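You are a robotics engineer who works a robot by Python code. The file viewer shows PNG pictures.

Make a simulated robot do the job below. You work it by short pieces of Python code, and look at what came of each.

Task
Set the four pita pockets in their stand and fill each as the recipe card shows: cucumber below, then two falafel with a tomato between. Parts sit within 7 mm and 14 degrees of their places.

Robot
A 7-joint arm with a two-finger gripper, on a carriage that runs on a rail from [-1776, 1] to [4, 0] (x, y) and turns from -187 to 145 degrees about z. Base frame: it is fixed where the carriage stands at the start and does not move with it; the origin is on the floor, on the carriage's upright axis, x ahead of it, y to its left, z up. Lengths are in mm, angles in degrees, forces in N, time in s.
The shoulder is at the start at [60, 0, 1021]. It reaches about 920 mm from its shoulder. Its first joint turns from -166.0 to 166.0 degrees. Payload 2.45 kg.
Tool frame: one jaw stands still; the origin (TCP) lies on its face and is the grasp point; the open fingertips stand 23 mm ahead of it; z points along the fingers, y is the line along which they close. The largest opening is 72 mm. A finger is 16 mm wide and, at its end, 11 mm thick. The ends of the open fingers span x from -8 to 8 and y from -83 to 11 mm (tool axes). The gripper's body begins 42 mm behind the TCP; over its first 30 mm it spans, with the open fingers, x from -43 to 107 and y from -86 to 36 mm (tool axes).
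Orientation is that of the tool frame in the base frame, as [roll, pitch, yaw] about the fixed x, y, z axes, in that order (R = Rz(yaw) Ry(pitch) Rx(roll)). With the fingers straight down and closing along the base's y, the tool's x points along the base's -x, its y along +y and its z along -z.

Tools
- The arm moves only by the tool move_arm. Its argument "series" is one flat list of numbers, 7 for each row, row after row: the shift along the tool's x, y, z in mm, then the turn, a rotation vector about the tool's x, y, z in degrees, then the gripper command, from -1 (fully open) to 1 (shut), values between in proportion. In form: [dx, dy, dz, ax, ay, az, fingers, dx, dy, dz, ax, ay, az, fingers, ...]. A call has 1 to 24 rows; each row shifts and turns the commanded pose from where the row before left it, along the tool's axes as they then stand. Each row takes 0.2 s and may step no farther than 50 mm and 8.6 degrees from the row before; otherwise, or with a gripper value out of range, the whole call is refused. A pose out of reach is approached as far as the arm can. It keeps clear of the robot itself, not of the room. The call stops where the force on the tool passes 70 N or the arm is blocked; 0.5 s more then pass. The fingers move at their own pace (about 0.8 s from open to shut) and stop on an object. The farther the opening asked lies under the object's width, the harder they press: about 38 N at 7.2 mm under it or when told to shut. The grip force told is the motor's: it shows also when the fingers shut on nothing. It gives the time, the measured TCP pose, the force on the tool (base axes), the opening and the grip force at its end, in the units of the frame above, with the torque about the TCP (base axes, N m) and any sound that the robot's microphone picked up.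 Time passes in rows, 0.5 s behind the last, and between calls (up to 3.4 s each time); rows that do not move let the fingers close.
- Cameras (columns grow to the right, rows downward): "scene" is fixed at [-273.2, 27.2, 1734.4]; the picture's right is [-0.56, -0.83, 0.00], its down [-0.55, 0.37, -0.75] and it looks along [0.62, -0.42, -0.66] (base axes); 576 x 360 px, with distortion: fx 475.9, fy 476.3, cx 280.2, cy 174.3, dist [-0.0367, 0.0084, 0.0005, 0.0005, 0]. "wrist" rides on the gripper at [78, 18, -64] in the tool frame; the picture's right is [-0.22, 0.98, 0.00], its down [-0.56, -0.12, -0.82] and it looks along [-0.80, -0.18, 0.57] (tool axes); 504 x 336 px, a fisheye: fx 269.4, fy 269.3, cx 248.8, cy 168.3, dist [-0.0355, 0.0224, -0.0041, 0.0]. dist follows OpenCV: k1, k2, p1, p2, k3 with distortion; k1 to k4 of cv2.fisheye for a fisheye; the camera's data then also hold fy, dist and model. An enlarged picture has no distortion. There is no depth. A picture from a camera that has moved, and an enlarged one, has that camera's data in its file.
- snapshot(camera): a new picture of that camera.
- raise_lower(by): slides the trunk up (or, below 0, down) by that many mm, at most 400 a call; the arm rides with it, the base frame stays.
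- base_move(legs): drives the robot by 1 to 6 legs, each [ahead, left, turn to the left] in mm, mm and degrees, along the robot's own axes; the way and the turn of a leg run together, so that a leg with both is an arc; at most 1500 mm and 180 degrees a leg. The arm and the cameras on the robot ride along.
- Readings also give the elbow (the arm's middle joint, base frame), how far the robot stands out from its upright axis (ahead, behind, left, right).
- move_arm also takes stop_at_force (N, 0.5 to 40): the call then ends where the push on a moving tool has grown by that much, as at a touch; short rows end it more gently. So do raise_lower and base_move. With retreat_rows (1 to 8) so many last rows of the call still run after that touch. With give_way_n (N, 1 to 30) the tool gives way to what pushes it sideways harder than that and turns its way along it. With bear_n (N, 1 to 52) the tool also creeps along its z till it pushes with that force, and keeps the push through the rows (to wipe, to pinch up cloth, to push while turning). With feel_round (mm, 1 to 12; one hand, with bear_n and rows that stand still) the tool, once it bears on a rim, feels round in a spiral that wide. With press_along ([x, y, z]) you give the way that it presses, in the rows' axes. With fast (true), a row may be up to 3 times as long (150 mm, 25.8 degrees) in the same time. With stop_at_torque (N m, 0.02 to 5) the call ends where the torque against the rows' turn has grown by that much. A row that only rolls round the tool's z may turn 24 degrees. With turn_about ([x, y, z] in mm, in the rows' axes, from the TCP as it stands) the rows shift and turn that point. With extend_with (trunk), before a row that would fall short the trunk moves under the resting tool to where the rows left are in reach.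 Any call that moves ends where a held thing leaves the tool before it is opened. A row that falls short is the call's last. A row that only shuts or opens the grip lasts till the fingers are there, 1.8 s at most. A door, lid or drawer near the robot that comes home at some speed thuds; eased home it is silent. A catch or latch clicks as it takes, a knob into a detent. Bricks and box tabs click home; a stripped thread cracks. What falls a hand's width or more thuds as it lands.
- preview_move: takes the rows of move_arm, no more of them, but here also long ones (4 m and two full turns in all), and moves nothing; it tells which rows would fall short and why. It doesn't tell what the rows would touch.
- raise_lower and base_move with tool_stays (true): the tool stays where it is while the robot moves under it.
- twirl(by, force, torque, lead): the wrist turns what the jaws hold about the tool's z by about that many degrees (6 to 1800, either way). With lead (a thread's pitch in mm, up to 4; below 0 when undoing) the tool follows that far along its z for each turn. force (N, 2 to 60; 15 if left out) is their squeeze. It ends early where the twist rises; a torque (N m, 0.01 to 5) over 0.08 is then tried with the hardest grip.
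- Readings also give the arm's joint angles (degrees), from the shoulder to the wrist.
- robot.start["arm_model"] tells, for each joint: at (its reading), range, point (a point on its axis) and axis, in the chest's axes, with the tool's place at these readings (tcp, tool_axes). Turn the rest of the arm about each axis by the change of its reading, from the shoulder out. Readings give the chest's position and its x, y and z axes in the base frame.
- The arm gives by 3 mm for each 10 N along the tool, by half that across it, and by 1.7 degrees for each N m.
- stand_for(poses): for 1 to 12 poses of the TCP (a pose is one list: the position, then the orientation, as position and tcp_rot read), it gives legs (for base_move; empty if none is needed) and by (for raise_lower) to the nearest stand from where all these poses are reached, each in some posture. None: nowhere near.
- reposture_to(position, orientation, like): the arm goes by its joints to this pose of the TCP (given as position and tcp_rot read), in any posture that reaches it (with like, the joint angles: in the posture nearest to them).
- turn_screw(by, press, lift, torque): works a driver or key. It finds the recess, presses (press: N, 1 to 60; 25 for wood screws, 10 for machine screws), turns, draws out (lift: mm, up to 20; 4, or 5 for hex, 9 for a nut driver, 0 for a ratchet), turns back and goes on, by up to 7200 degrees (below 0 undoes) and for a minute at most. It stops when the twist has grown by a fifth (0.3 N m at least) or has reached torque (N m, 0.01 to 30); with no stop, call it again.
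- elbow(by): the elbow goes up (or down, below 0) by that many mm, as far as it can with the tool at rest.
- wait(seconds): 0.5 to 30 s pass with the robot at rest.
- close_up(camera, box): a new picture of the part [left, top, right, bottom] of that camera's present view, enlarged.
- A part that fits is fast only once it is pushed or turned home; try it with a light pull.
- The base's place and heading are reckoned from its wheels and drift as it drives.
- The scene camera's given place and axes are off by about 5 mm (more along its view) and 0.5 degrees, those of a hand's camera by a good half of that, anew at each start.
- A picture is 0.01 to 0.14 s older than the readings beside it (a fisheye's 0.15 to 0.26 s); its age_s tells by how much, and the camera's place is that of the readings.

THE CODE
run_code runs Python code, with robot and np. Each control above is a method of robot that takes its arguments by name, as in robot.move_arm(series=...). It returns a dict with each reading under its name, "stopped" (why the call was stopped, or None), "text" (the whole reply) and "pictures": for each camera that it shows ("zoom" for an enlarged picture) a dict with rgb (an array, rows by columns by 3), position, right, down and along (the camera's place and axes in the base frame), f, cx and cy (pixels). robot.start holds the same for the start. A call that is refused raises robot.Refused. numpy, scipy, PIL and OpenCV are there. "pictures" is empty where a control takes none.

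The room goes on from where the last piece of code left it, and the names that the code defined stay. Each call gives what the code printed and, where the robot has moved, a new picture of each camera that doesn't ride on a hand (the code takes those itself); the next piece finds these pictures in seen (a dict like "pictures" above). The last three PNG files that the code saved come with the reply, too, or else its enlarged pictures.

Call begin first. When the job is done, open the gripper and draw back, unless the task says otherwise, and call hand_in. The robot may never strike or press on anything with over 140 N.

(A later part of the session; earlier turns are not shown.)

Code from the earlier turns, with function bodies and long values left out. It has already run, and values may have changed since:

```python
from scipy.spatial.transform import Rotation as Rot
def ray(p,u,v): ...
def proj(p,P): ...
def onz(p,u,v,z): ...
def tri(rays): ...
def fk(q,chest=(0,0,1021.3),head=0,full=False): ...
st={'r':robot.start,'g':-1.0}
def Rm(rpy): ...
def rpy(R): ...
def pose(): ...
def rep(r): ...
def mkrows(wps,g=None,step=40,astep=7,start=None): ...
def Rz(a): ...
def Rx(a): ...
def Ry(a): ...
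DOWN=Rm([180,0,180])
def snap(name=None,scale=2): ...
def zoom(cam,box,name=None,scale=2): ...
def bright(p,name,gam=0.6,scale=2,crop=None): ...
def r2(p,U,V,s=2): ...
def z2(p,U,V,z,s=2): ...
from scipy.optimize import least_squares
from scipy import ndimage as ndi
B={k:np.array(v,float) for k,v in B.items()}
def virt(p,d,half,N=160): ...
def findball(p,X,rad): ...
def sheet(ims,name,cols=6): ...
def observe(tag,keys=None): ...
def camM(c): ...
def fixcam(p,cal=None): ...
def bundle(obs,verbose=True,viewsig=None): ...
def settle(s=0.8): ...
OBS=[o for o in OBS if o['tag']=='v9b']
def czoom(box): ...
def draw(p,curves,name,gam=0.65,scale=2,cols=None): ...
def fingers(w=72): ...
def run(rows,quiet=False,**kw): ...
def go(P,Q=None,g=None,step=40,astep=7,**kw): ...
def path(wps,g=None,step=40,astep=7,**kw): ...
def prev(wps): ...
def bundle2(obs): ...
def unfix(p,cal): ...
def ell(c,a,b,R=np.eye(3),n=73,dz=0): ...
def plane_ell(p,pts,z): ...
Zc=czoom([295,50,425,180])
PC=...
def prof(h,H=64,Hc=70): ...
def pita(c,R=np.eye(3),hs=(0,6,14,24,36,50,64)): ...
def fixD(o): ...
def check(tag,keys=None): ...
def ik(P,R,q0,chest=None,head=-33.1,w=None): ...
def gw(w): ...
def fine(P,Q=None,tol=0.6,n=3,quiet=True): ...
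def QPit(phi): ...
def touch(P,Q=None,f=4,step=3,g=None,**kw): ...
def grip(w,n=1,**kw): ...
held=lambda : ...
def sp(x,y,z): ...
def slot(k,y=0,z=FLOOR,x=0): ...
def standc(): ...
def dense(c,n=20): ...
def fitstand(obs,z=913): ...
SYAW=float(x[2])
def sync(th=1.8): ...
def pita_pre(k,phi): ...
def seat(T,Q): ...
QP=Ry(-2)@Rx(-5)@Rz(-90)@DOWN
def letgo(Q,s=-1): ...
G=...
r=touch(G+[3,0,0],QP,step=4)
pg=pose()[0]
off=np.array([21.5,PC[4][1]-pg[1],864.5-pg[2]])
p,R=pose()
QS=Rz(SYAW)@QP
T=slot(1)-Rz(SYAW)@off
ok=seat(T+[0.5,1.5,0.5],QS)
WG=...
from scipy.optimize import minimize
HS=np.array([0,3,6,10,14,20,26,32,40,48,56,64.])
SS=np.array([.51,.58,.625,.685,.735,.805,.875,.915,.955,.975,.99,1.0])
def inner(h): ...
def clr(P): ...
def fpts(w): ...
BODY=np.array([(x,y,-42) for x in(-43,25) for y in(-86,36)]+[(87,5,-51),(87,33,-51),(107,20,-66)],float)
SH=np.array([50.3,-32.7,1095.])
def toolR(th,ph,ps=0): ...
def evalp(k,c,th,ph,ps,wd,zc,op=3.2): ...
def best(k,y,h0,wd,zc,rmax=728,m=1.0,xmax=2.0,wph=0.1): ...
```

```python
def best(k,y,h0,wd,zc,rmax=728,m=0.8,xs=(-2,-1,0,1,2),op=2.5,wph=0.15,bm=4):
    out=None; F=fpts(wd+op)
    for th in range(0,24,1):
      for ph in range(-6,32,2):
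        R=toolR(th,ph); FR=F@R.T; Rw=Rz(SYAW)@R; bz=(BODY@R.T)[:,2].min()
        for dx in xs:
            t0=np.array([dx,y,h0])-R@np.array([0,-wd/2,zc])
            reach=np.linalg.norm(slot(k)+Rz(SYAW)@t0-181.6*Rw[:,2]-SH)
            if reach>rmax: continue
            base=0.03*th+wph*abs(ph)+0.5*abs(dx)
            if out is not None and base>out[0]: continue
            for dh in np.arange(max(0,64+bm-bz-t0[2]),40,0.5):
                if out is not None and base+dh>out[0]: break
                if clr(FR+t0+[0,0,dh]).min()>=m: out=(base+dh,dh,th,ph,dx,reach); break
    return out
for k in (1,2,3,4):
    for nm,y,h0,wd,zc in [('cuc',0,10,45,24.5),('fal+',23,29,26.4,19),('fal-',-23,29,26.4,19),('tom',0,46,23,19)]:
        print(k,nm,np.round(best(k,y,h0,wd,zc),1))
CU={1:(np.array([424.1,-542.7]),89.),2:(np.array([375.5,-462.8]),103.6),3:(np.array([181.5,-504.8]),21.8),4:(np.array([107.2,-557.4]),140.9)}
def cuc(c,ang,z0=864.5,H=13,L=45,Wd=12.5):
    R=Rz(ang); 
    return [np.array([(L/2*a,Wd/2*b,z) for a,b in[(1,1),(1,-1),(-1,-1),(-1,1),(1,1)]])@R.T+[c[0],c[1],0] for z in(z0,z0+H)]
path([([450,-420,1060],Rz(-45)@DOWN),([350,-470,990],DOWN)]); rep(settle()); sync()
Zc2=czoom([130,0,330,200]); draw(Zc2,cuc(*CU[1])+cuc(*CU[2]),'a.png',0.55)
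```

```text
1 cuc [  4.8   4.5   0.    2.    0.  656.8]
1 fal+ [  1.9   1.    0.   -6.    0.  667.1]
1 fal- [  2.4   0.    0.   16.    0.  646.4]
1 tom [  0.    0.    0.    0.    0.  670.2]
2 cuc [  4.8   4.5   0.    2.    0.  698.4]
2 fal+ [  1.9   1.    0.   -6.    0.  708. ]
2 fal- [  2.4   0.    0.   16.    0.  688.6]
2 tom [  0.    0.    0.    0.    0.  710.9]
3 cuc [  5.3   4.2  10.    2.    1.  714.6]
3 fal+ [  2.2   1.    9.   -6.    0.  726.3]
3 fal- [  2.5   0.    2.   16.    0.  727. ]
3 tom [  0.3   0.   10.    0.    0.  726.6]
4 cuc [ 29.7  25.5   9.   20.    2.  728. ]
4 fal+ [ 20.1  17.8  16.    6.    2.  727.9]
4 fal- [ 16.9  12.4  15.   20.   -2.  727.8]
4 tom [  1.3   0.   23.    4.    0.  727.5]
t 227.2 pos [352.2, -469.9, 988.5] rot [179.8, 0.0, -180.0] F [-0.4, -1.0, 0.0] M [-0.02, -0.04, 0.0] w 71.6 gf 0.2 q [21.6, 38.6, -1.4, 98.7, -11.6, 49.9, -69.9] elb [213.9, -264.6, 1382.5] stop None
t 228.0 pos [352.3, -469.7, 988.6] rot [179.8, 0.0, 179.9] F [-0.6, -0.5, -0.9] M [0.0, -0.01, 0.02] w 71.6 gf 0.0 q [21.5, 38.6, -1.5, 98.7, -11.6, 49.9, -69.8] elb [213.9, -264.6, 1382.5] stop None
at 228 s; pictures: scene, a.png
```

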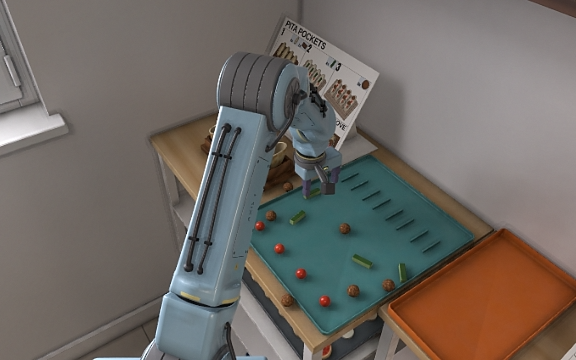

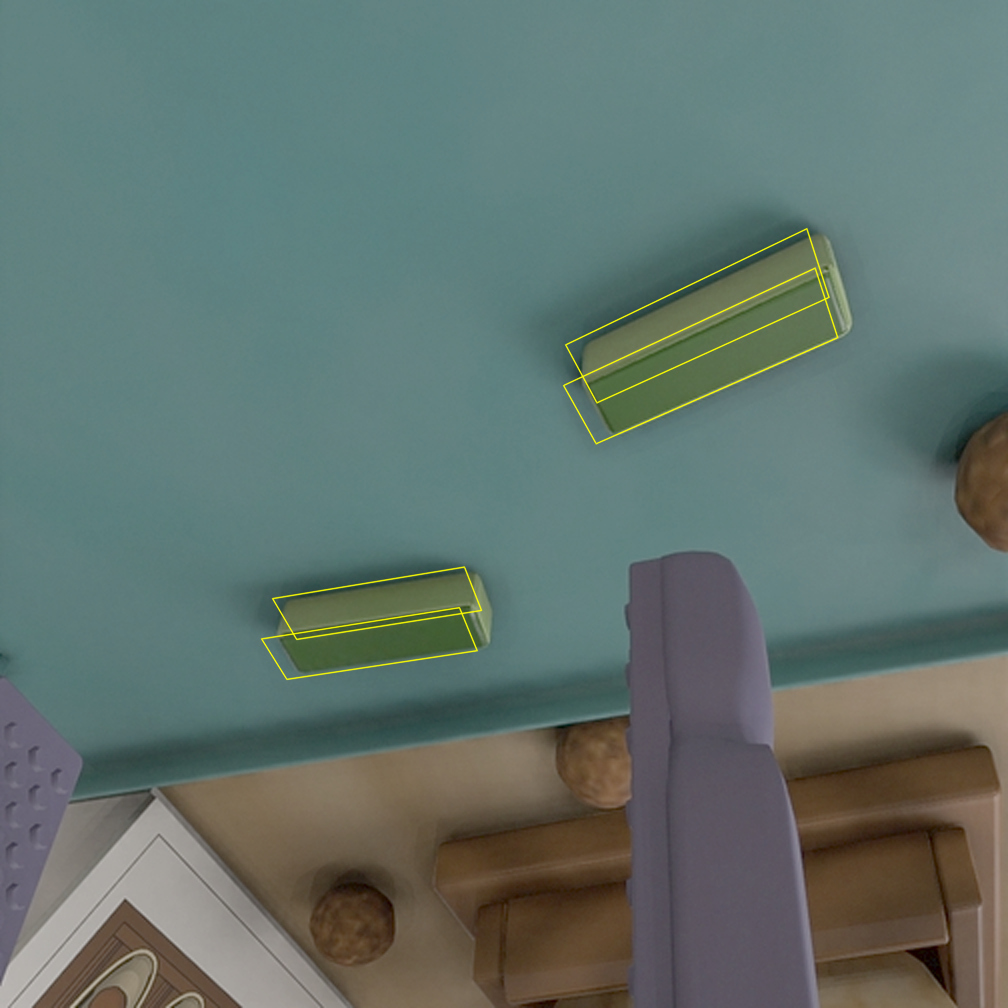

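```python
def cucmask(p):
    f=ndi.gaussian_filter(p['rgb'].astype(float),(1,1,0))+4
    return (np.log(f[...,1]/f[...,2])>0.13)&(np.log(f[...,1]/f[...,0])>0.02)
def boxpts(c,ang,L,Wd,H,z0=864.5,ch=1.2):
    P=[]
    for a in(-1,1):
        for b in(-1,1):
            for cc in(-1,1):
                for d in ((0,1,1),(1,0,1),(1,1,0)):
                    P.append((a*(L/2-ch*d[0]),b*(Wd/2-ch*d[1]),H/2+cc*(H/2-ch*d[2])))
    return np.array(P)@Rz(ang).T+[c[0],c[1],z0]
CD=[45,12.5,12.3]
def fitcuc(p,c,ang,free=False):
    m=ndi.binary_opening(cucmask(p),iterations=2); lab,n=ndi.label(m)
    u,v=proj(p,[c[0],c[1],871])[0]
    ds=[np.hypot(*(np.array(ndi.center_of_mass(lab==i))[::-1]-[u,v])) if (lab==i).sum()>300 else 1e9 for i in range(1,n+1)]
    ys,xs=np.nonzero(lab==1+int(np.argmin(ds)))
    th=np.linspace(0,2*np.pi,48,endpoint=False);D=np.stack([np.cos(th),np.sin(th)])
    ho=(np.stack([xs,ys],1)@D).max(0)+0.5
    f=lambda x:(proj(p,boxpts(x[:2],x[2],*(x[3:6] if free else CD)))@D).max(0)-ho
    s=least_squares(f,[c[0],c[1],ang]+(CD if free else []),loss='soft_l1')
    return s.x,np.sqrt(np.mean(s.fun**2))
for k in(1,2):
    print(fitcuc(Zc2,*CU[k],True),fitcuc(Zc2,*CU[k]),fitcuc(Zc,*CU[k]))
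out,ims=check('j')
```

```text
(array([ 424.5, -540. ,   88.4,   45.8,   13.8,   12.4]), np.float64(0.40915663956422926)) (array([ 424.3, -539.8,   86.2]), np.float64(1.4290473298561237)) (array([ 424.2, -543. ,   88. ]), np.float64(2.518720687477518))
(array([ 376.6, -460.1,  103.7,   46.1,   14.5,   10.3]), np.float64(0.4175559792957496)) (array([ 375.7, -460. ,  103.6]), np.float64(1.5622464929552535)) (array([ 375.6, -462.7,  103.6]), np.float64(2.3216544942513146))
f1 [ 540.6 -345.2  872.8] [-3.1 -0.4  0. ] q 0.97 r 13.16
f3 [ 538.7 -597.1  872.5] [-1.3  0.3  0. ] q 0.86 r 13.20
f4 [ 411.5 -405.9  877.7] [-1.5 -0.7  0. ] q 0.99 r 13.15
t1 [ 399.2 -366.3  875.9] [-1.4 -0.7  0. ] q 1.00 r 11.28
at 228 s; pictures: 433_zoom.png, 434_zoom.png, 435_zoom.png
```

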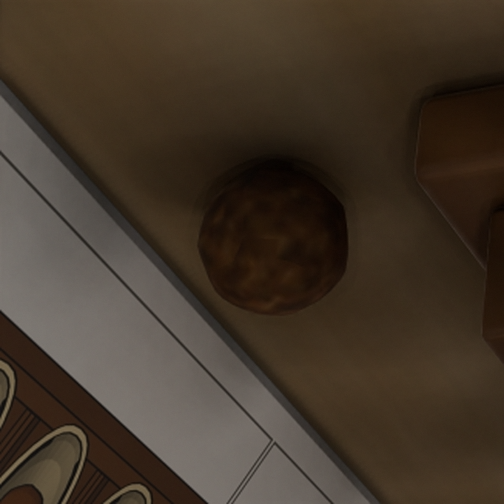

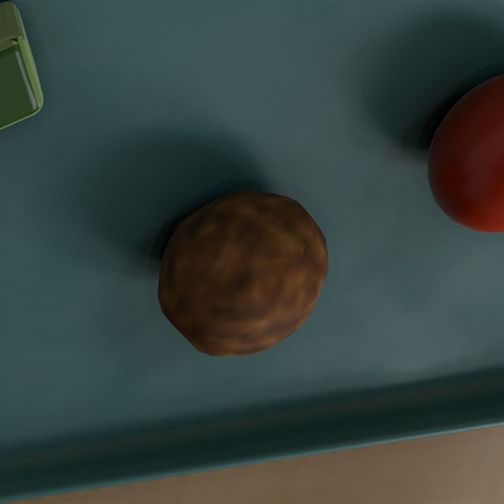

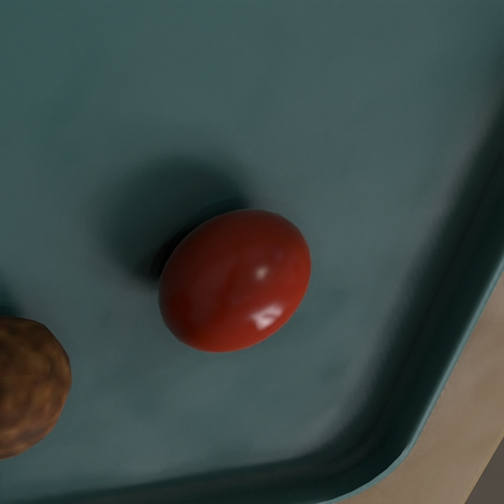

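```python
CD=[45.8,13.3,12.5]
def zoomat(X,halfmm):
    W=fixcam(dict(WREF,**curcam())); u,v=proj(W,X)[0]; h=halfmm/np.linalg.norm(np.array(X)-W['position'])*269*1.15
    h=min(max(h,30),160)
    u=np.clip(u,h,504-h); v=np.clip(v,h,336-h)
    return czoom([u-h,v-h,u+h,v+h])
WREF=snap(); _p,_R=pose()
CT={k:_R.T@(np.array(WREF[k])-(_p if k=='position' else 0)) for k in('position','right','down','along')}
def curcam():
    p,R=pose(); return {k:R@CT[k]+(p if k=='position' else 0) for k in CT}
def cucpose(k,th=0,gap=3.0,dz=0,flip=False):
    c,ang=CU[k]; R=Rz(ang-90+(180 if flip else 0))@Ry(-th)@DOWN
    # pad centre 4.5 mm below the top of the stick
    tip=np.array([c[0],c[1],877-4.5+dz])
    return tip+R[:,1]*(22.9+gap)-23*R[:,2],R
CU[1]=(np.array([424.4,-540.]),88.2); CU[2]=(np.array([376.,-460.]),103.6)
P,Q=cucpose(1,dz=22)
go(P+[0,0,30],Q,g=gw(56),quiet=True); go(P,Q,step=10,quiet=True); rep(settle()); sync()
Z=zoomat([*CU[1][0],871],50); x,e=fitcuc(Z,*CU[1]); print(x,e,fitcuc(Z,*CU[1],True))
draw(Z,cuc(x[:2],x[2],H=12.5,L=45.8,Wd=13.3)+fingers(56),'a.png',0.55)
```

```text
t 230.9 pos [424.3, -513.8, 919.0] rot [179.8, 0.2, 178.1] F [-0.3, 0.0, 0.0] M [0.0, 0.01, -0.03] w 55.9 gf 0.0 q [17.6, 53.7, -3.0, 80.6, -10.4, 53.4, -67.3] elb [273.3, -306.6, 1298.4] stop None
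[ 425.1 -541.3   88.5] 0.9020585265661806 (array([ 425.2, -541.3,   88.3,   45.4,   13.3,   12.1]), np.float64(0.398681874143502))
at 231 s; pictures: scene, a.png
```

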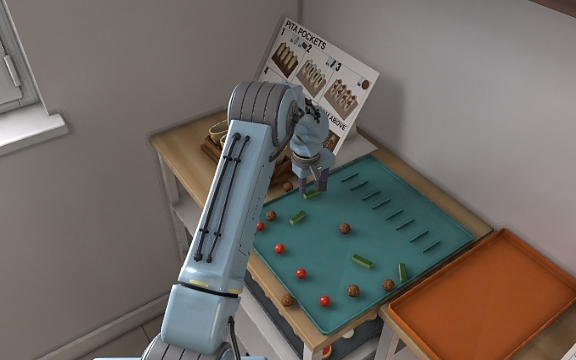

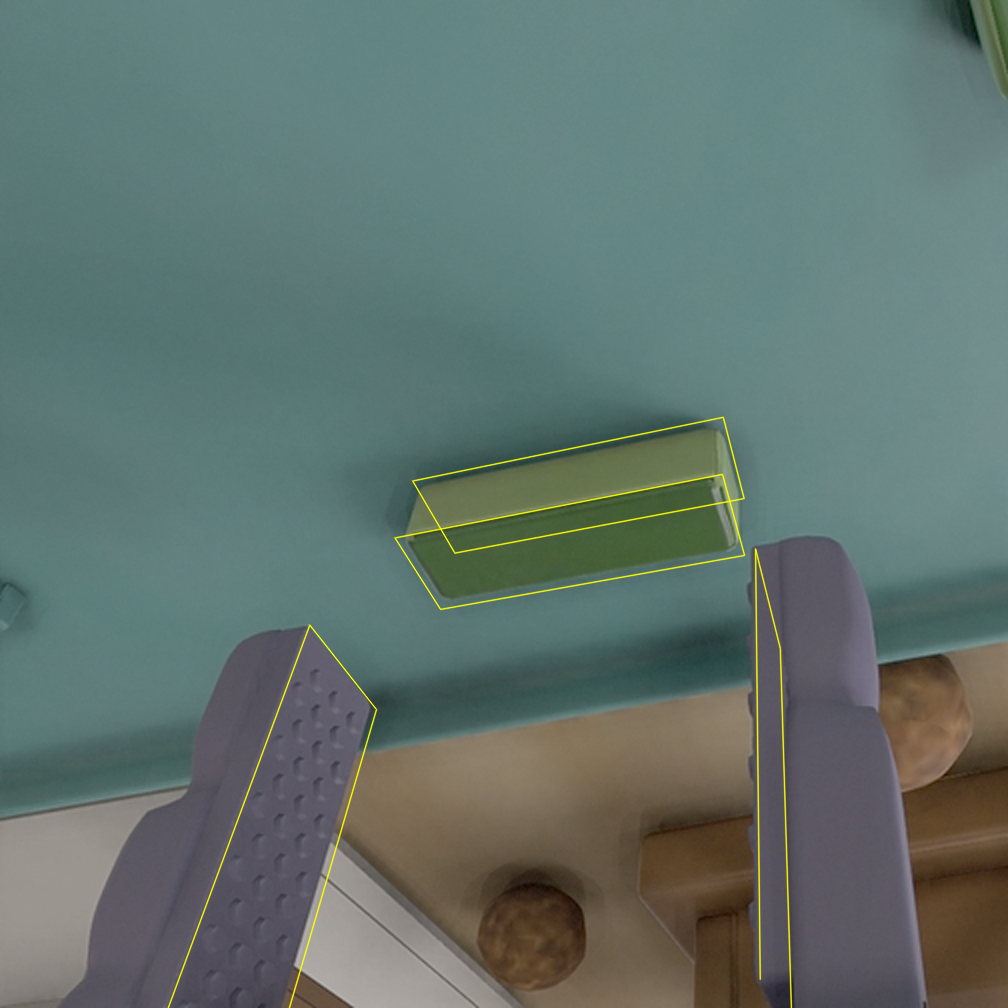

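```python
CD=[45.3,13.2,12.1]
def cucpose(k,th=0,gap=3.0,dz=0,flip=False):
    c,ang=CU[k]; R=Rz(ang-90+(180 if flip else 0))@Ry(-th)@DOWN
    tip=np.array([c[0],c[1],871.2+dz])
    return tip+R[:,1]*(22.6+gap)-23*R[:,2],R
def fitheld(k=None):
    # stick held between the pads: fit its centre in tool axes
    p,R=pose(); Z=zoomat(p+R@np.array([0,-22.5,24]),45); return Z
def pickcuc(k,th=0,flip=False,gap=3):
    P,Q=cucpose(k,th,gap,flip=flip)
    go(P+[0,0,8],Q,step=8,quiet=True)
    r=touch(P,Q,f=4,step=2,quiet=True); assert not r['stopped']
    settle(0.5); e=P-pose()[0]; print('err',e)
    P2,_=cucpose(k,th,0.5,flip=flip)
    go(P2+e*np.array([1,1,1])*(np.abs(e)>0.8)*0.7,Q,step=2,quiet=True)
    r=grip(40.0,3); p,R=pose()
    rel=R.T@(np.array([*CU[k][0],870.6])-p); print('in hand',rel)
    go(st['cmd'][0]+[0,0,10],Q,step=4,quiet=True); go(st['cmd'][0]+[0,0,40],Q,step=15,quiet=True); rep(settle()); sync()
    return rel
CU[1]=(x[:2],x[2])
rel=pickcuc(1)
def heldcurves(rel,th=0):
    p,R=pose(); c=p+R@np.array([rel[0],-22.5,rel[2]]); Rc=R@(Ry(-th)@DOWN).T
    return [np.array([(6.5*b,22.5*a,z) for a,b in[(1,1),(1,-1),(-1,-1),(-1,1),(1,1)]])@Rc.T+c for z in(-6,6)]
Z=fitheld(); draw(Z,heldcurves(rel),'a.png',0.55)
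```

```text
err [ 0.2  0.  -0.7]
t 235.2 pos [423.3, -517.2, 895.4] rot [179.9, 0.3, 178.7] F [-0.2, -0.3, 0.1] M [0.01, 0.0, 0.01] w 44.9 gf 22.2 q [18.0, 56.2, -2.6, 79.7, -10.0, 51.3, -67.2] elb [275.5, -315.3, 1282.4] stop None
in hand [ -2.3 -24.1  24.8]
t 238.0 pos [422.9, -517.8, 944.7] rot [179.9, 0.3, 178.7] F [0.1, 0.7, -0.3] M [0.0, 0.01, -0.05] w 44.9 gf 22.7 q [17.9, 51.7, -2.8, 79.4, -12.0, 57.1, -68.7] elb [263.0, -300.0, 1310.3] stop None
at 238 s; pictures: scene, a.png
```

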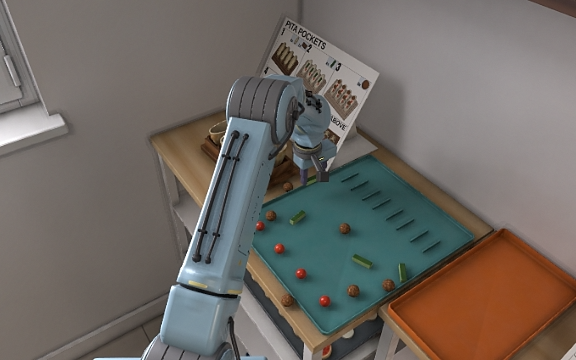

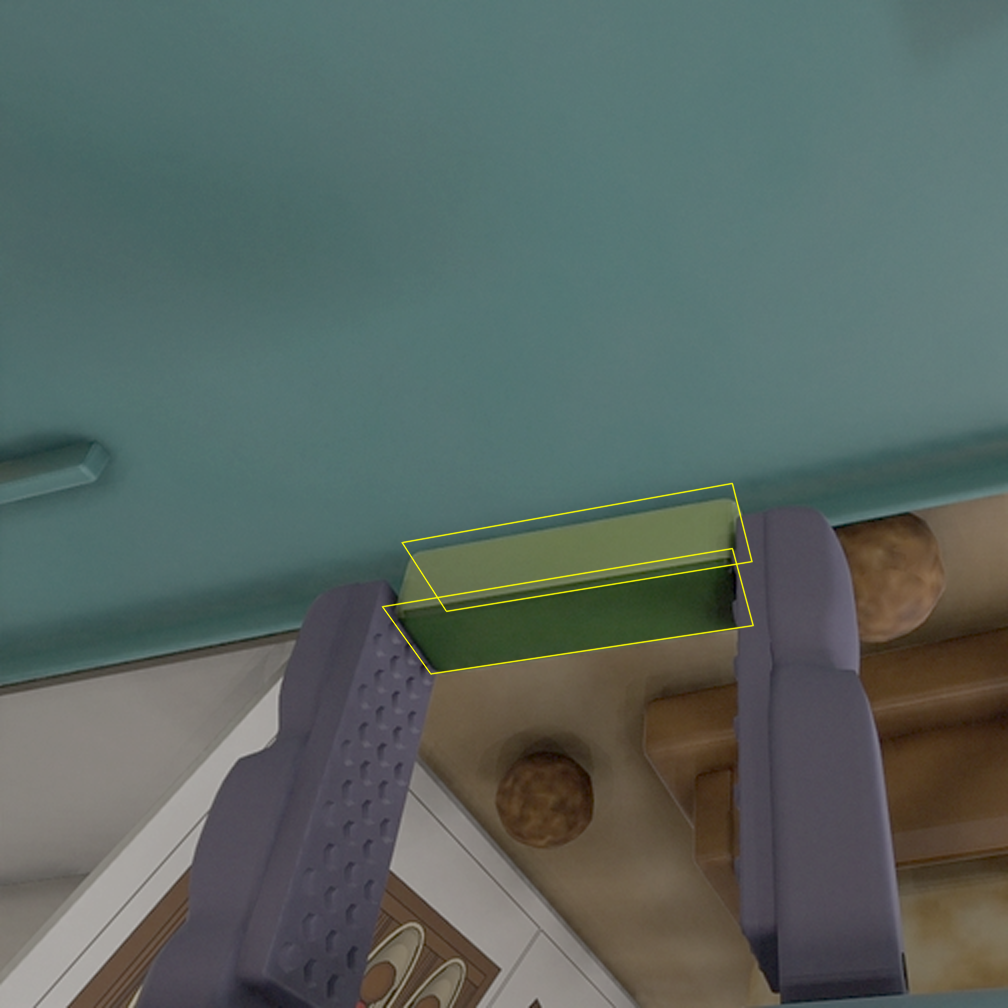

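```python
c0,Qc=st['cmd']; c0=c0.copy()
tang=np.array([0.79,0.61,0]); radl=np.array([0.61,-0.79,0]); up=np.array([0,0,1.])
BM=np.stack([tang,radl,up])
def t(d):
    go(c0+BM.T@np.array(d,float),Qc,quiet=True); settle(0.5); print(d,BM@(pose()[0]-c0)-d,st['r']['joint angles'])
for d in [(2,0,0),(2.5,0,0),(3,0,0),(2.7,0,0),(2.2,0,0),(1.2,0,0),(0,0,0),(0.3,0,0),(1,0,0),(1,2,0),(1,0,0),(1,0,3),(1,0,0),(1.5,0,-5),(2,0,-10),(2,0,0),(1.5,0,-5),(1,0,-10)]: t(d)
```

```text
(2, 0, 0) [ 1.2 -0.3  0.1] [17.7, 51.6, -2.8, 79.6, -11.9, 57.0, -68.5]
(2.5, 0, 0) [1.1 0.5 0.2] [17.6, 51.6, -2.8, 79.5, -12.0, 57.1, -68.5]
(3, 0, 0) [0.6 0.5 0.1] [17.6, 51.6, -2.8, 79.5, -12.0, 57.1, -68.5]
(2.7, 0, 0) [0.9 0.5 0.1] [17.6, 51.6, -2.8, 79.5, -12.0, 57.1, -68.5]
(2.2, 0, 0) [1.4 0.5 0.1] [17.6, 51.6, -2.8, 79.5, -12.0, 57.1, -68.5]
(1.2, 0, 0) [ 0.4 -0.1  0.7] [17.8, 51.7, -2.8, 79.3, -12.0, 57.2, -68.6]
(0, 0, 0) [0.4 0.7 1.3] [17.9, 51.6, -2.8, 79.5, -12.0, 57.1, -68.7]
(0.3, 0, 0) [0.1 0.7 1.2] [17.9, 51.6, -2.8, 79.5, -12.0, 57.1, -68.7]
(1, 0, 0) [1.5 2.  0.5] [17.8, 51.7, -2.8, 79.3, -12.0, 57.2, -68.6]
(1, 2, 0) [ 1.6  0.5 -0.3] [17.8, 52.0, -2.8, 78.9, -12.1, 57.4, -68.6]
(1, 0, 0) [ 1.1  0.6 -0.5] [17.8, 51.7, -2.8, 79.4, -12.0, 57.1, -68.6]
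(1, 0, 3) [ 1.1  0.2 -0.7] [17.8, 51.5, -2.8, 79.3, -12.1, 57.4, -68.7]
(1, 0, 0) [0.2 1.3 0.9] [17.8, 51.7, -2.8, 79.4, -12.0, 57.1, -68.6]
(1.5, 0, -5) [0.6 0.4 0.1] [17.8, 52.1, -2.7, 79.6, -11.8, 56.4, -68.3]
(2, 0, -10) [0.2 2.2 1. ] [17.8, 52.6, -2.7, 79.5, -11.7, 55.9, -68.1]
(2, 0, 0) [0.2 1.1 0.4] [17.8, 51.7, -2.7, 79.3, -12.1, 57.1, -68.5]
(1.5, 0, -5) [-0.5  1.2  0.4] [17.8, 52.1, -2.7, 79.4, -11.9, 56.5, -68.3]
(1, 0, -10) [-0.   1.7 -0.3] [18.0, 52.6, -2.6, 79.4, -11.8, 56.0, -68.2]
at 256 s; pictures: scene
```

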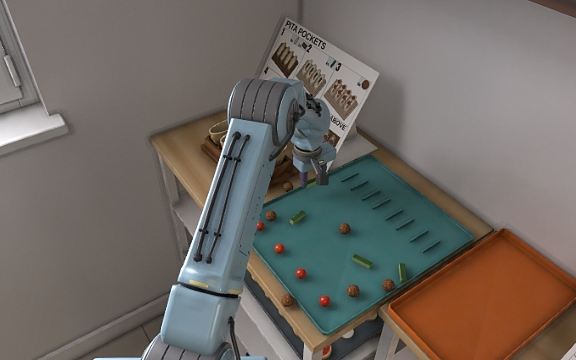

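```python
def fine(P,Q=None,tol=(0.6,0.8,0.7),n=10,gain=0.55,verbose=False,axes=None):
    P=np.array(P,float); Q=st['cmd'][1] if Q is None else Q
    A=np.eye(3) if axes is None else axes
    for i in range(n+1):
        r=settle(0.5); p,R=pose(); e=P-p
        if np.all(np.abs(A.T@e)<np.array(tol)) or i==n: break
        if np.linalg.norm(e)>7 or np.linalg.norm(r['mean force'])>4: print('fine: abort',e,r['mean force']); break
        dR=Rot.from_matrix(Q@R.T); cR=st['cmd'][1]
        if np.degrees(dR.magnitude())>0.7: cR=Rot.from_rotvec(dR.as_rotvec()*0.7).as_matrix()@cR
        go(st['cmd'][0]+e*gain,cR,quiet=True)
    if verbose: print('fine',i,e,'F',r['mean force'])
    return e
def pickcuc(k,th=0,flip=False,gap=3,remeasure=True):
    if remeasure:
        P,Q=cucpose(k,th,gap,dz=20,flip=flip)
        go(P,Q,g=gw(55),step=10,quiet=True); settle(); sync()
        Z=zoomat([*CU[k][0],871],50); x,e=fitcuc(Z,*CU[k]); print('stick',x,round(e,2)); assert e<2.5 and np.linalg.norm(x[:2]-CU[k][0])<6
        CU[k]=(x[:2],x[2])
    P,Q=cucpose(k,th,gap,flip=flip)
    go(P+[0,0,9],Q,step=8,quiet=True)
    r=touch(P,Q,f=4,step=2,quiet=True); assert not r['stopped']
    P2,_=cucpose(k,th,0.9,flip=flip)
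    go(P2,Q,step=2,quiet=True); fine(P2,Q,axes=Rz(CU[k][1]-90),tol=(0.5,0.9,0.6),verbose=True)
    r=grip(40.0,3); p,R=pose()
    rel=R.T@(np.array([*CU[k][0],870.6])-p); print('in hand',rel)
    go(st['cmd'][0]+[0,0,10],Q,step=4,quiet=True); go(st['cmd'][0]+[0,0,40],Q,step=15,quiet=True); rep(settle()); sync()
    return rel
P,Q=cucpose(1,0,0); P[0]-=6
go(P+[0,0,8],Q,step=15,quiet=True); touch(P+[0,0,-1.5],Q,f=3,step=1); grip(55,2,quiet=True); settle(0.5); sync(0.5)
CU[1]=(CU[1][0]+[-3.5,0],CU[1][1])
rel=pickcuc(1)
Z=fitheld(); draw(Z,heldcurves(rel),'a.png',0.55)
```

```text
t 259.1 pos [422.0, -519.2, 895.2] rot [-180.0, 0.4, 178.7] F [0.6, 0.2, 2.0] M [-0.01, -0.01, 0.0] w 44.9 gf 22.1 q [18.5, 56.2, -2.2, 79.9, -10.5, 51.1, -67.0] elb [272.6, -316.8, 1282.5] stop None
stick [ 423.7 -544.    88.2] 0.93
fine 10 [ 1.4 -0.2 -0.4] F [0.15, -0.35, 0.0]
t 276.2 pos [423.0, -520.3, 894.6] rot [179.9, 0.4, 178.0] F [-0.7, 0.0, 0.2] M [0.0, 0.02, 0.0] w 44.9 gf 21.8 q [18.5, 56.5, -2.1, 79.1, -10.7, 51.5, -66.5] elb [272.0, -315.2, 1281.9] stop None
in hand [ -1.4 -23.7  24. ]
t 279.3 pos [423.7, -520.6, 944.4] rot [179.8, -0.1, 178.2] F [0.2, -0.3, -0.5] M [0.03, -0.03, -0.01] w 44.9 gf 22.5 q [18.3, 52.1, -2.4, 78.6, -12.8, 57.9, -68.1] elb [265.2, -300.6, 1308.7] stop None
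at 279 s; pictures: scene, a.png
```

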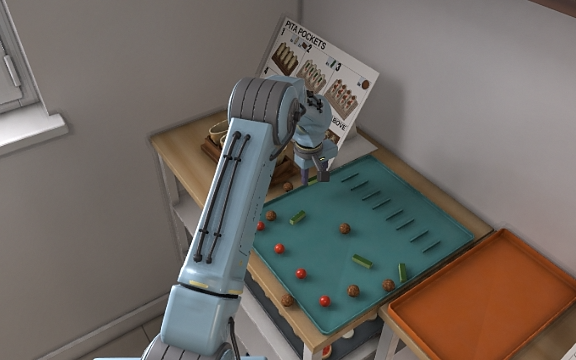

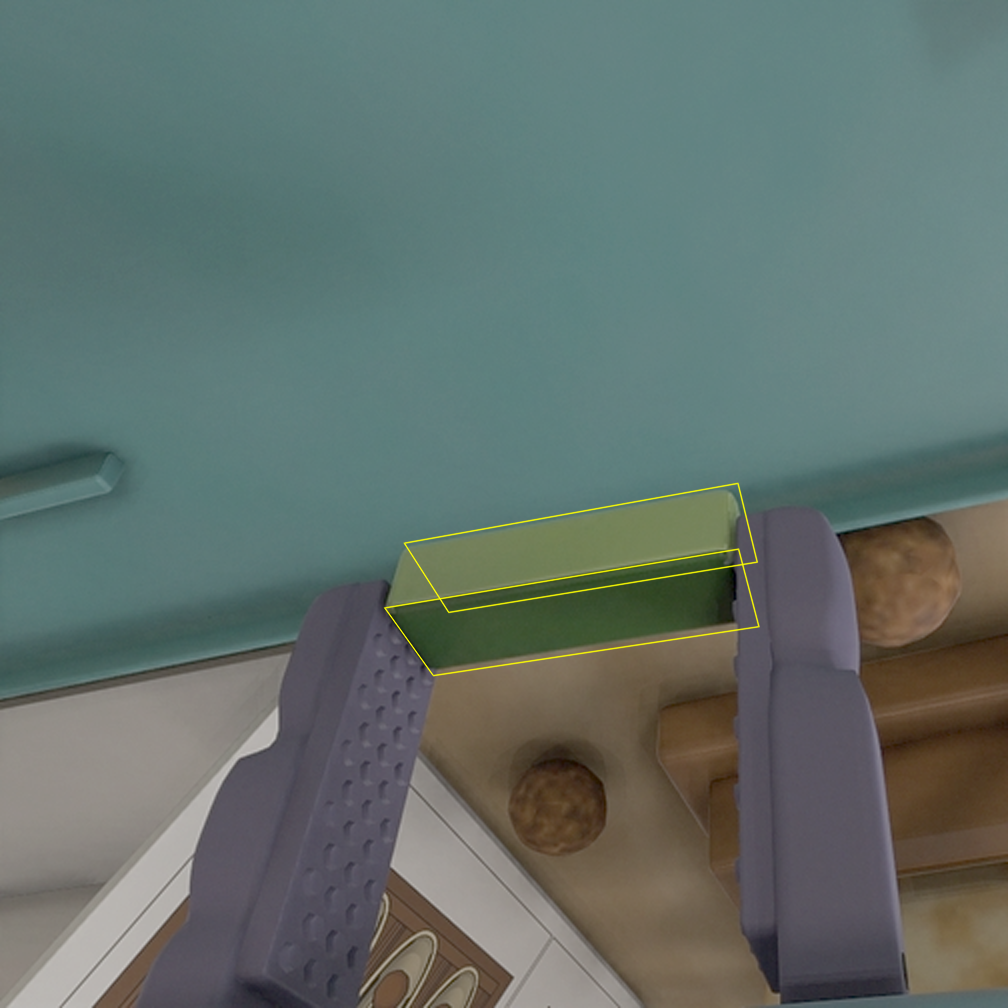

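```python
def fine2(X,pt,tol=0.45,tolz=0.7,n=6,verbose=False,maxf=4):
    # bring the tool point pt to X: height by the arm, sideways by the wrist alone
    X=np.array(X,float); pt=np.array(pt,float); log=[]
    def err():
        r=settle(0.5); p,R=pose(); e=X-(p+R@pt); log.append(np.round(e,1).tolist()); return e,r
    e,r=err()
    for i in range(3):
        zt=st['cmd'][1][:,2]; ez=e@zt; el=e-ez*zt
        if (abs(ez)<tolz and np.linalg.norm(el)<2.5) or np.linalg.norm(r['mean force'])>maxf or np.linalg.norm(e)>8: break
        go(st['cmd'][0]+0.8*ez*zt+(0.6*el if np.linalg.norm(el)>=2.5 else 0),None,quiet=True); e,r=err()
    for i in range(n):
        c,Rc=st['cmd']; zt=Rc[:,2]; el=e-(e@zt)*zt
        if np.linalg.norm(el)<tol or np.linalg.norm(r['mean force'])>maxf or np.linalg.norm(e)>8: break
        w=c-181.6*zt; dR=Rot.from_rotvec(0.8*np.cross(zt,el)/(181.6+pt[2])).as_matrix()
        go(w+dR@(c-w),dR@Rc,quiet=True); e,r=err()
    if verbose: print('fine',log if verbose>1 else (len(log),log[-1]),'F',r['mean force'])
    return e
pt=np.array([0,-22.5,24.])
for d in [(3,0,0),(0,2,-3),(-4,0,5),(2,-3,0)]:
    p,R=pose(); X=p+R@pt+d
    go(st['cmd'][0]+d,None,quiet=True); fine2(X,pt,verbose=2)
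```

```text
fine [[-0.9, -0.7, 0.1], [-0.8, -0.6, 0.0], [0.1, 2.0, -0.5], [2.0, -0.1, 0.2], [0.0, -0.1, 0.3]] F [-0.02, -0.08, -0.19]
fine [[-0.2, 0.9, 1.5], [-1.4, -0.5, -0.7], [1.7, 1.0, 0.4], [-1.1, 0.0, 0.1], [0.3, -0.7, -0.8], [0.2, 0.2, -0.2]] F [0.02, 0.29, -0.1]
fine [[-1.7, 1.4, -0.4], [-0.0, -1.1, 0.4], [-0.0, -1.1, 0.3], [0.5, 1.4, -0.6], [0.2, 0.0, -0.2]] F [0.11, 0.18, -0.03]
fine [[0.1, -0.6, -0.6], [0.1, -0.6, -0.7], [-1.0, 0.2, -0.6], [0.9, 0.6, -1.3], [0.8, 0.2, 0.7], [-0.6, -0.2, -0.4], [0.3, -0.4, 0.2]] F [0.03, 0.33, -0.36]
at 302 s; pictures: scene
```

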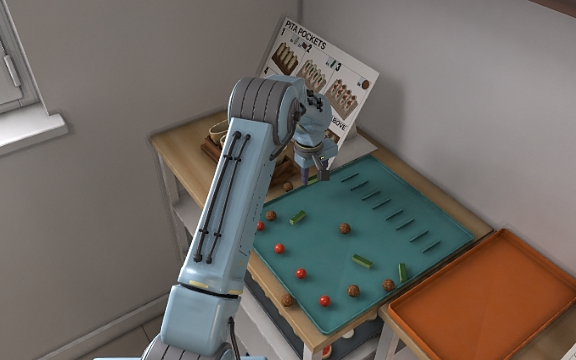

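```python
def camat(p,R): return {k:R@CT[k]+(p if k=='position' else 0) for k in CT}
c0,Qc=st['cmd']; c0=c0.copy(); res=[]
for d in [(0,0,0),(1,0,0),(2,0,0),(3,0,0),(2,0,0),(1,0,0),(0,0,0),(0,2,0),(0,0,0),(0,-2,0),(0,0,3),(0,0,0),(-3,0,0),(3,0,0)]:
    go(c0+BM.T@np.array(d,float),Qc,quiet=True); settle(0.8)
    Z=zoomat(B['f3'],32); D,ar,q,vis=findball(Z,B['f3'],13.2); dc=camM(Z).T@D
    o=[]
    for (p,R) in (st['cmd'],pose()):
        c=fixcam(camat(p,R)); dd=camM(c)@dc; X=c['position']+dd*(872.5-c['position'][2])/dd[2]; o.append(X[:2]-B['f3'][:2])
    res.append(np.concatenate(o)); print(d,'by command',o[0],'by reading',o[1])
print(np.round(np.std(res,0),2).tolist())
```

```text
(0, 0, 0) by command [ 0.2 -0.8] by reading [-2.3 -1. ]
(1, 0, 0) by command [-0.7 -0.3] by reading [-2.3  0. ]
(2, 0, 0) by command [-0.2 -0.7] by reading [-1.6 -1. ]
(3, 0, 0) by command [-0.4 -0. ] by reading [-2.6  0.1]
(2, 0, 0) by command [-0.5  0.1] by reading [-2.4  0.5]
(1, 0, 0) by command [-1.1 -0.5] by reading [-2.2  0.5]
(0, 0, 0) by command [-0.6 -0.9] by reading [-2.6 -1.3]
(0, 2, 0) by command [-0.6 -0.4] by reading [ 1.2 -1.9]
(0, 0, 0) by command [-0.1  0. ] by reading [-0.7 -2.1]
(0, -2, 0) by command [ 0.1 -0.4] by reading [-0.7 -0.2]
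(0, 0, 3) by command [ 0.3 -0.2] by reading [-2.3 -0.9]
(0, 0, 0) by command [-1.6 -0.4] by reading [-0.4 -1.2]
(-3, 0, 0) by command [-1.5 -0.2] by reading [-1.2 -0.4]
(3, 0, 0) by command [-1.7  0.2] by reading [-2.7  0.4]
[0.65, 0.32, 1.08, 0.84]
at 320 s; pictures: scene, 608_zoom.png, 611_zoom.png, 614_zoom.png
```

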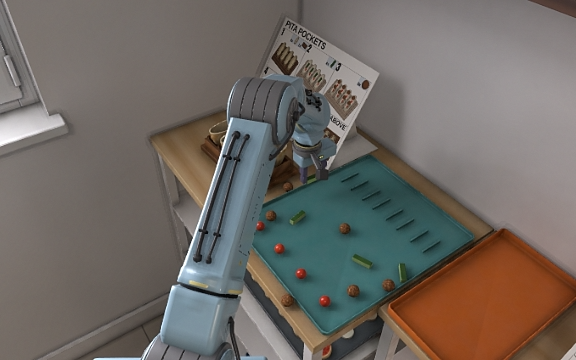

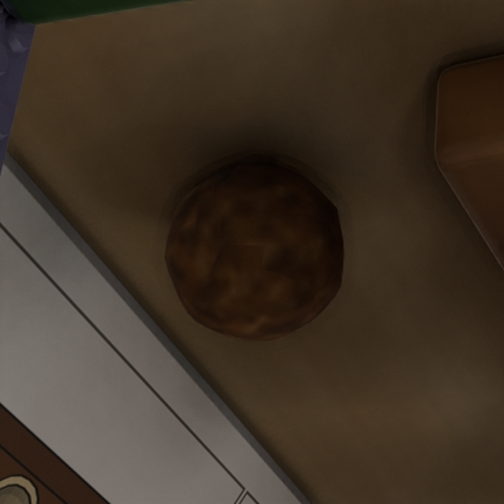

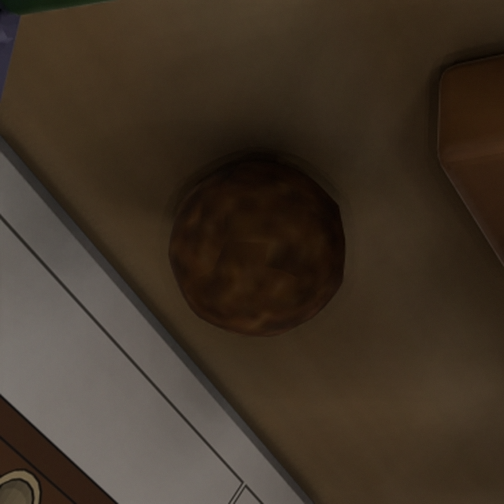

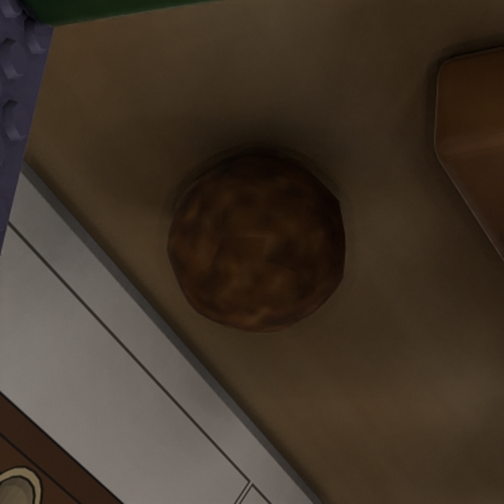

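```python
st['n']=2; st['last']=None
def upd(r):
    p=np.array(r['position'],float); R=Rm(r['tcp_rot']); c,Rc=st['cmd']
    if st['last'] is not None and np.linalg.norm(c-st['last'])<1.5: return
    if 'mean force' in r and np.linalg.norm(r['mean force'])>2: return
    st['last']=c.copy()
    if np.linalg.norm(p-c)>4.5: print('offset',p-c); st['n']=min(st['n'],1)
    st['n']=min(st['n']+1,8); k=1/st['n']
    st['cmd']=(c+k*(p-c),Rot.from_rotvec(k*Rot.from_matrix(R@Rc.T).as_rotvec()).as_matrix()@Rc)
    st.setdefault('inn',[]).append(np.concatenate([p-c,np.degrees(Rot.from_matrix(R@Rc.T).as_rotvec())]))
def settle(s=0.8):
    r=robot.wait(seconds=s); st['r']=r; upd(r); return r
def run(rows,quiet=False,**kw):
    for i in range(0,len(rows),24):
        ch=rows[i:i+24]
        r=robot.move_arm(series=[float(x) for row in ch for x in row],**kw)
        st['r']=r; st['g']=ch[-1][6]
        p,R=st['cmd']; p0=p.copy(); R0=R.copy()
        for row in ch:
            p=p+R@np.array(row[:3]); R=R@Rot.from_rotvec(np.radians(row[3:6])).as_matrix()
        st['cmd']=(p,R)
        if r['stopped'] or 'short' in r['text']:
            pm,Rm_=pose(); d=p-p0
            if r['stopped'] and 'as was asked' in r['stopped'] and np.linalg.norm(d)>0 and np.allclose(R,R0,atol=0.02):
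                d/=np.linalg.norm(d); st['cmd']=(p0+d*((pm-p0)@d),R); st['n']=2
            else: st['cmd']=(pm,Rm_); st['n']=1
            st['last']=st['cmd'][0].copy()
            print('!!',r['text'].split('\n')[-1] if not r['stopped'] else r['stopped'][:75]); break
    if not quiet or r['stopped']: print('cmd',st['cmd'][0],'read',r['position'],'F',r['wrist_force'],'M',r['moment'],'w',r['width'],'gf',r['grasp_force'],'q4',r['joint angles'][3])
    return r
def jig(P,Q,n=4):
    P=np.array(P,float)
    for i in range(n):
        go(P+[0,0,3*((n-i)%2==0)+0.0],Q,quiet=True); settle(0.5)
    go(P,Q,quiet=True); r=robot.wait(seconds=0.6); st['r']=r
def sync(*a): pass
def ecam(p): return fixcam(dict(p,**camat(*st['cmd'])))
def czoom(box): return ecam(zoom('wrist',box))
def curcam(): return camat(*st['cmd'])
def esnap(): return ecam(snap())
def fingers(w=72):
    p,R=st['cmd']
    return [np.array([(8,y,-30),(8,y,23),(-8,y,23),(-8,y,-30)])@R.T+p for y in(0,-w)]
# accurate nominal camera mount from many readings
acc=[]
for o in OBS:
    p,R=o['tool']; acc.append(np.concatenate([R.T@(o['cam']['position']-p),R.T@o['cam']['right'],R.T@o['cam']['down'],R.T@o['cam']['along']]))
acc=np.array(acc); print(np.round(acc.mean(0),4).tolist(),np.round(acc.std(0),4).tolist())
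m=acc.mean(0); U,_,Vt=np.linalg.svd(m[3:].reshape(3,3)); M=U@Vt
CT=dict(position=m[:3],right=M[0],down=M[1],along=M[2])
QS=Rz(SYAW)@DOWN
go([425,-520,1000],QS,quiet=True); settle()
P=slot(1,y=22.5,z=880.5+64+8+31)
jig(P,QS,6); print(np.round(st['inn'],1))
WG=esnap(); draw(WG,[ell(slot(k),68.7,24.4,Rz(SYAW),dz=64) for k in (1,2,3,4)],'a.png',0.6)
```

```text
[78.2261, 18.5035, -65.4021, -0.2171, 0.9761, 0.0005, -0.5593, -0.124, -0.8196, -0.8, -0.1781, 0.5729] [0.9727, 0.9251, 0.7898, 0.001, 0.0002, 0.0009, 0.0011, 0.0011, 0.0009, 0.0009, 0.001, 0.0012]
[[ 0.5 -0.5 -1.5  0.1  0.  -0.3]
 [ 0.3 -0.3 -2.1  0.1  0.  -0.3]
 [ 0.4  0.2 -1.3  0.1  0.   0.2]
 [ 0.9 -0.7 -1.9  0.1  0.   0.2]
 [ 0.9 -1.2 -0.5  0.1  0.   0.2]
 [-0.5 -1.1 -1.1  0.1  0.   0.2]
 [-0.8 -1.7  0.9  0.1 -0.1 -0.3]]
at 330 s; pictures: scene, a.png
```

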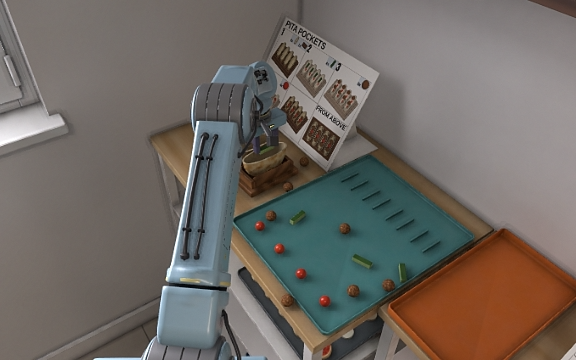

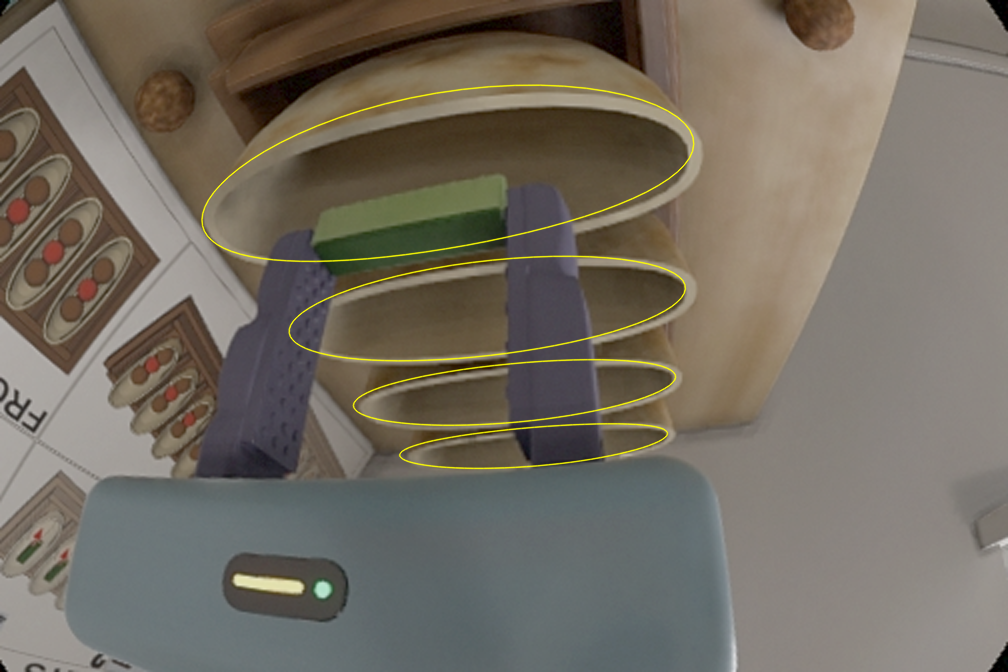

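```python
def sell(a,b,n=96,pw=2.3):
    t=np.linspace(0,2*np.pi,n,endpoint=False)
    return np.stack([b*np.sign(np.cos(t))*np.abs(np.cos(t))**(2/pw),a*np.sign(np.sin(t))*np.abs(np.sin(t))**(2/pw),0*t],1)
RO=sell(67.4,24.25);RI=sell(63.7,20.9)
RIM={k:np.array([*slot(k)[:2]+[0.5,2.3],944.4,0,0,SYAW]) for k in (1,2,3,4)}
def rimw(v,C): return C@Rot.from_euler('xyz',v[3:6],degrees=True).as_matrix().T+v[:3]
def rimc(k,v=None):
    v=RIM[k] if v is None else v
    return [rimw(v,np.vstack([C,C[:1]])) for C in(RO,RI)]
def rimedges(p,v,smm):
    f=ndi.gaussian_filter(np.log(p['rgb'].astype(float)+6),(0.9,0.9,0)); g=f[...,0]*0.6+f[...,1]*0.4
    tan=((f[...,0]-f[...,2])>0.12)&(np.abs(f[...,0]-f[...,1]-0.08)<0.13)
    h,w=g.shape; out=[]
    for ci,(C,sg) in enumerate(((RO,-1),(RI,1))):
        X=rimw(v,C); uv=proj(p,X); T=np.roll(uv,-1,0)-np.roll(uv,1,0); N=np.stack([T[:,1],-T[:,0]],1); N/=np.linalg.norm(N,axis=1)[:,None]
        N*=np.sign(((uv-uv.mean(0))*N).sum(1))[:,None]
        mid=proj(p,rimw(v,(RO+RI)/2))
        for i in range(len(C)):
            s=smm*p['f']/np.linalg.norm(X[i]-p['position']); ss=np.arange(-s,s+.01,0.25)
            q=uv[i]+ss[:,None]*N[i]
            if q.min()<3 or q[:,0].max()>w-4 or q[:,1].max()>h-4: continue
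            pr=ndi.map_coordinates(g,[q[:,1],q[:,0]],order=1); d=np.gradient(pr)*sg*4
            j=d.argmax()
            if d[j]<0.02 or j in(0,len(ss)-1): continue
            a=q[j]+sg*2*N[i]; b=q[j]-sg*3*N[i]
            if not tan[int(a[1]),int(a[0])]: continue
            fb=f[int(np.clip(b[1],0,h-1)),int(np.clip(b[0],0,w-1))]
            if fb[2]-fb[1]>0.05 or fb[1]-fb[0]>0.12: continue
            out.append((ci,i,q[j],N[i],np.linalg.norm(X[i]-p['position'])/p['f']))
    return out
def rimfit(ps,k,sig=(5,5,0.3,0.3,0.5,0.5),v0=None):
    v0=RIM[k].copy() if v0 is None else v0; v=v0.copy()
    for smm in (3,2,1.2,1.0):
        E=[rimedges(p,v,smm) for p in ps]
        def f(x):
            res=[]
            for p,e in zip(ps,E):
                uv=[proj(p,rimw(x,C)) for C in(RO,RI)]
                res+=[((uv[ci][i]-q)@n)*s/0.3 for ci,i,q,n,s in e]
            return np.concatenate([res,3*(x-v0)/np.array(sig)])
        s=least_squares(f,v,loss='soft_l1'); v=s.x
    return v,len(s.fun)-6,float(np.median(np.abs(s.fun[:-6]))*0.3)
Z=czoom([95,20,360,240]); RV=[Z]
cs=[]
for k in(1,2,3,4):
    v,n,e=rimfit([Z],k); print(k,v,n,round(e,2), rimfit([Z],k,sig=(5,5,3,3,3,3))[0]); cs+=rimc(k,v)
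draw(Z,cs+fingers(44.9),'a.png',0.6)
```

```text
1 [ 557.2 -480.   946.3   -0.     1.1    2.4] 142 0.11 [ 557.2 -479.9  946.3   -0.1    1.4    2.3]
2 [ 611.5 -474.7  945.6   -0.     0.2    3.5] 136 0.12 [ 610.8 -474.7  946.2   -0.2    0.7    3.1]
3 [ 666.9 -472.   945.7   -0.6    0.2    3.7] 155 0.13 [ 666.6 -472.   945.9   -0.6    0.4    3.7]
4 [ 722.6 -467.3  945.6   -0.4   -0.     3.7] 152 0.18 [ 722.3 -467.3  945.7   -0.5   -0.     3.6]
at 330 s; pictures: a.png
```

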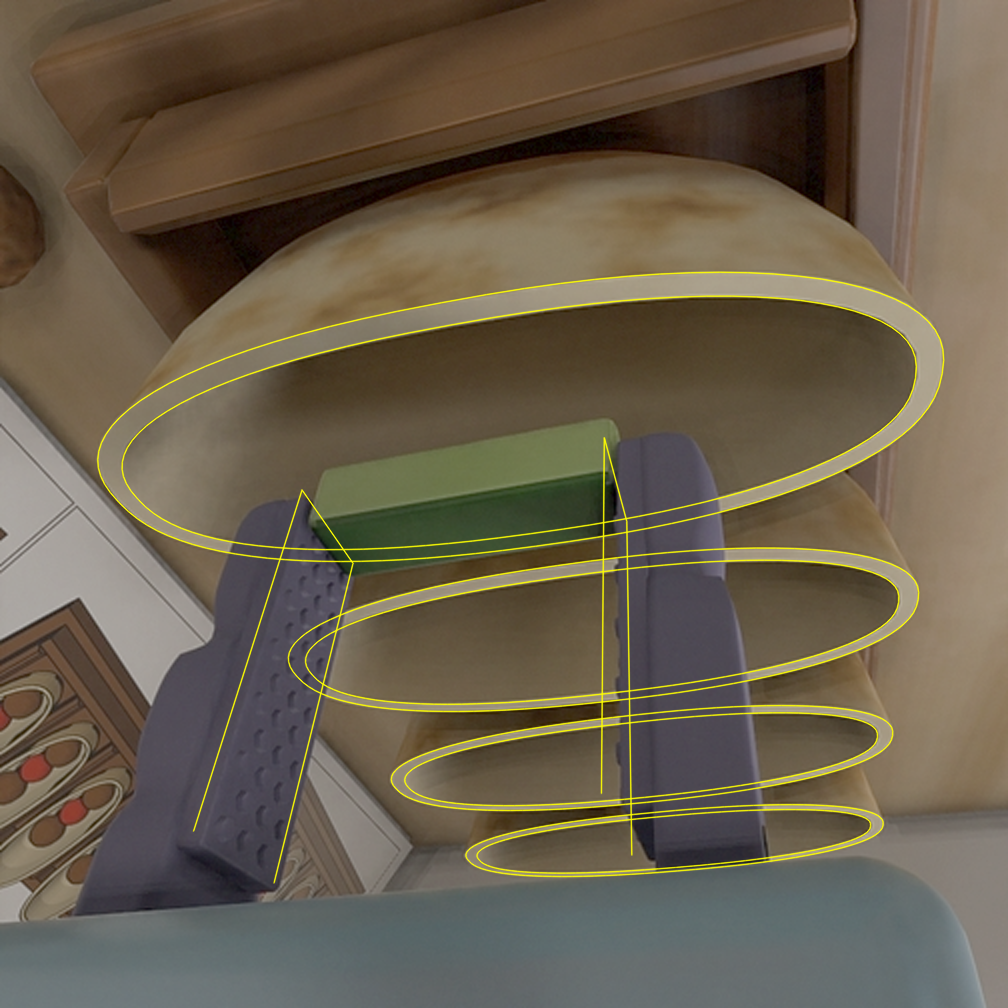

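```python
CT['position']=CT['position']+[0,-1.3,0]
Z=czoom([95,20,360,240])
for k in(1,2,3,4):
    RIM[k]=rimfit([Z],k,v0=RIM[k]+[0,0,1.2,0,0,0])[0]; print(k,RIM[k])
def pR(k): return Rz(RIM[k][5])
def pp(k,x,y,h):
    v=RIM[k]; return v[:3]+Rot.from_euler('xyz',v[3:6]*[0.5,0.5,1],degrees=True).as_matrix()@np.array([x,y,h-64.])
def tpose(k,c,th,ph,rel):
    R=pR(k)@toolR(th,ph); return pp(k,*c)-R@np.array(rel),R
relc=[-0.6,-22.5,24]
P,Q=tpose(1,(0,0,68),0,0,relc); go(P,Q,quiet=True)
P,Q=tpose(1,(0,0,30),0,0,relc); r=touch(P,Q,f=3,step=4)
if not r['stopped']:
    P,Q=tpose(1,(0,0,9),0,0,relc); r=touch(P,Q,f=2.5,step=1)
r=robot.wait(seconds=0.6); print(r['mean force'],r['moment'],'h',st['cmd'][0][2]-24-(RIM[1][2]-64))
Z=czoom([0,0,504,336]); 
W=esnap(); draw(W,rimc(1),'a.png',0.6)
```

```text
1 [ 557.3 -481.3  946.3   -0.     1.1    2.4]
2 [ 611.4 -476.   945.7   -0.     0.3    3.5]
3 [ 666.9 -473.3  945.8   -0.6    0.2    3.7]
4 [ 722.5 -468.6  945.7   -0.4    0.     3.7]
cmd [ 555.4 -458.8  936.3] read [555.7, -460.3, 935.8] F [-0.5, 0.0, -0.6] M [0.04, 0.0, -0.03] w 44.9 gf 22.4 q4 63.7
cmd [ 555.2 -458.9  915.3] read [556.6, -459.6, 914.7] F [0.1, -0.4, 0.2] M [0.0, 0.0, -0.04] w 44.9 gf 22.5 q4 64.0
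[0.04, 0.1, -0.07] [0.0, 0.0, -0.01] h 9.002574323558974
at 338 s; pictures: scene, a.png
```

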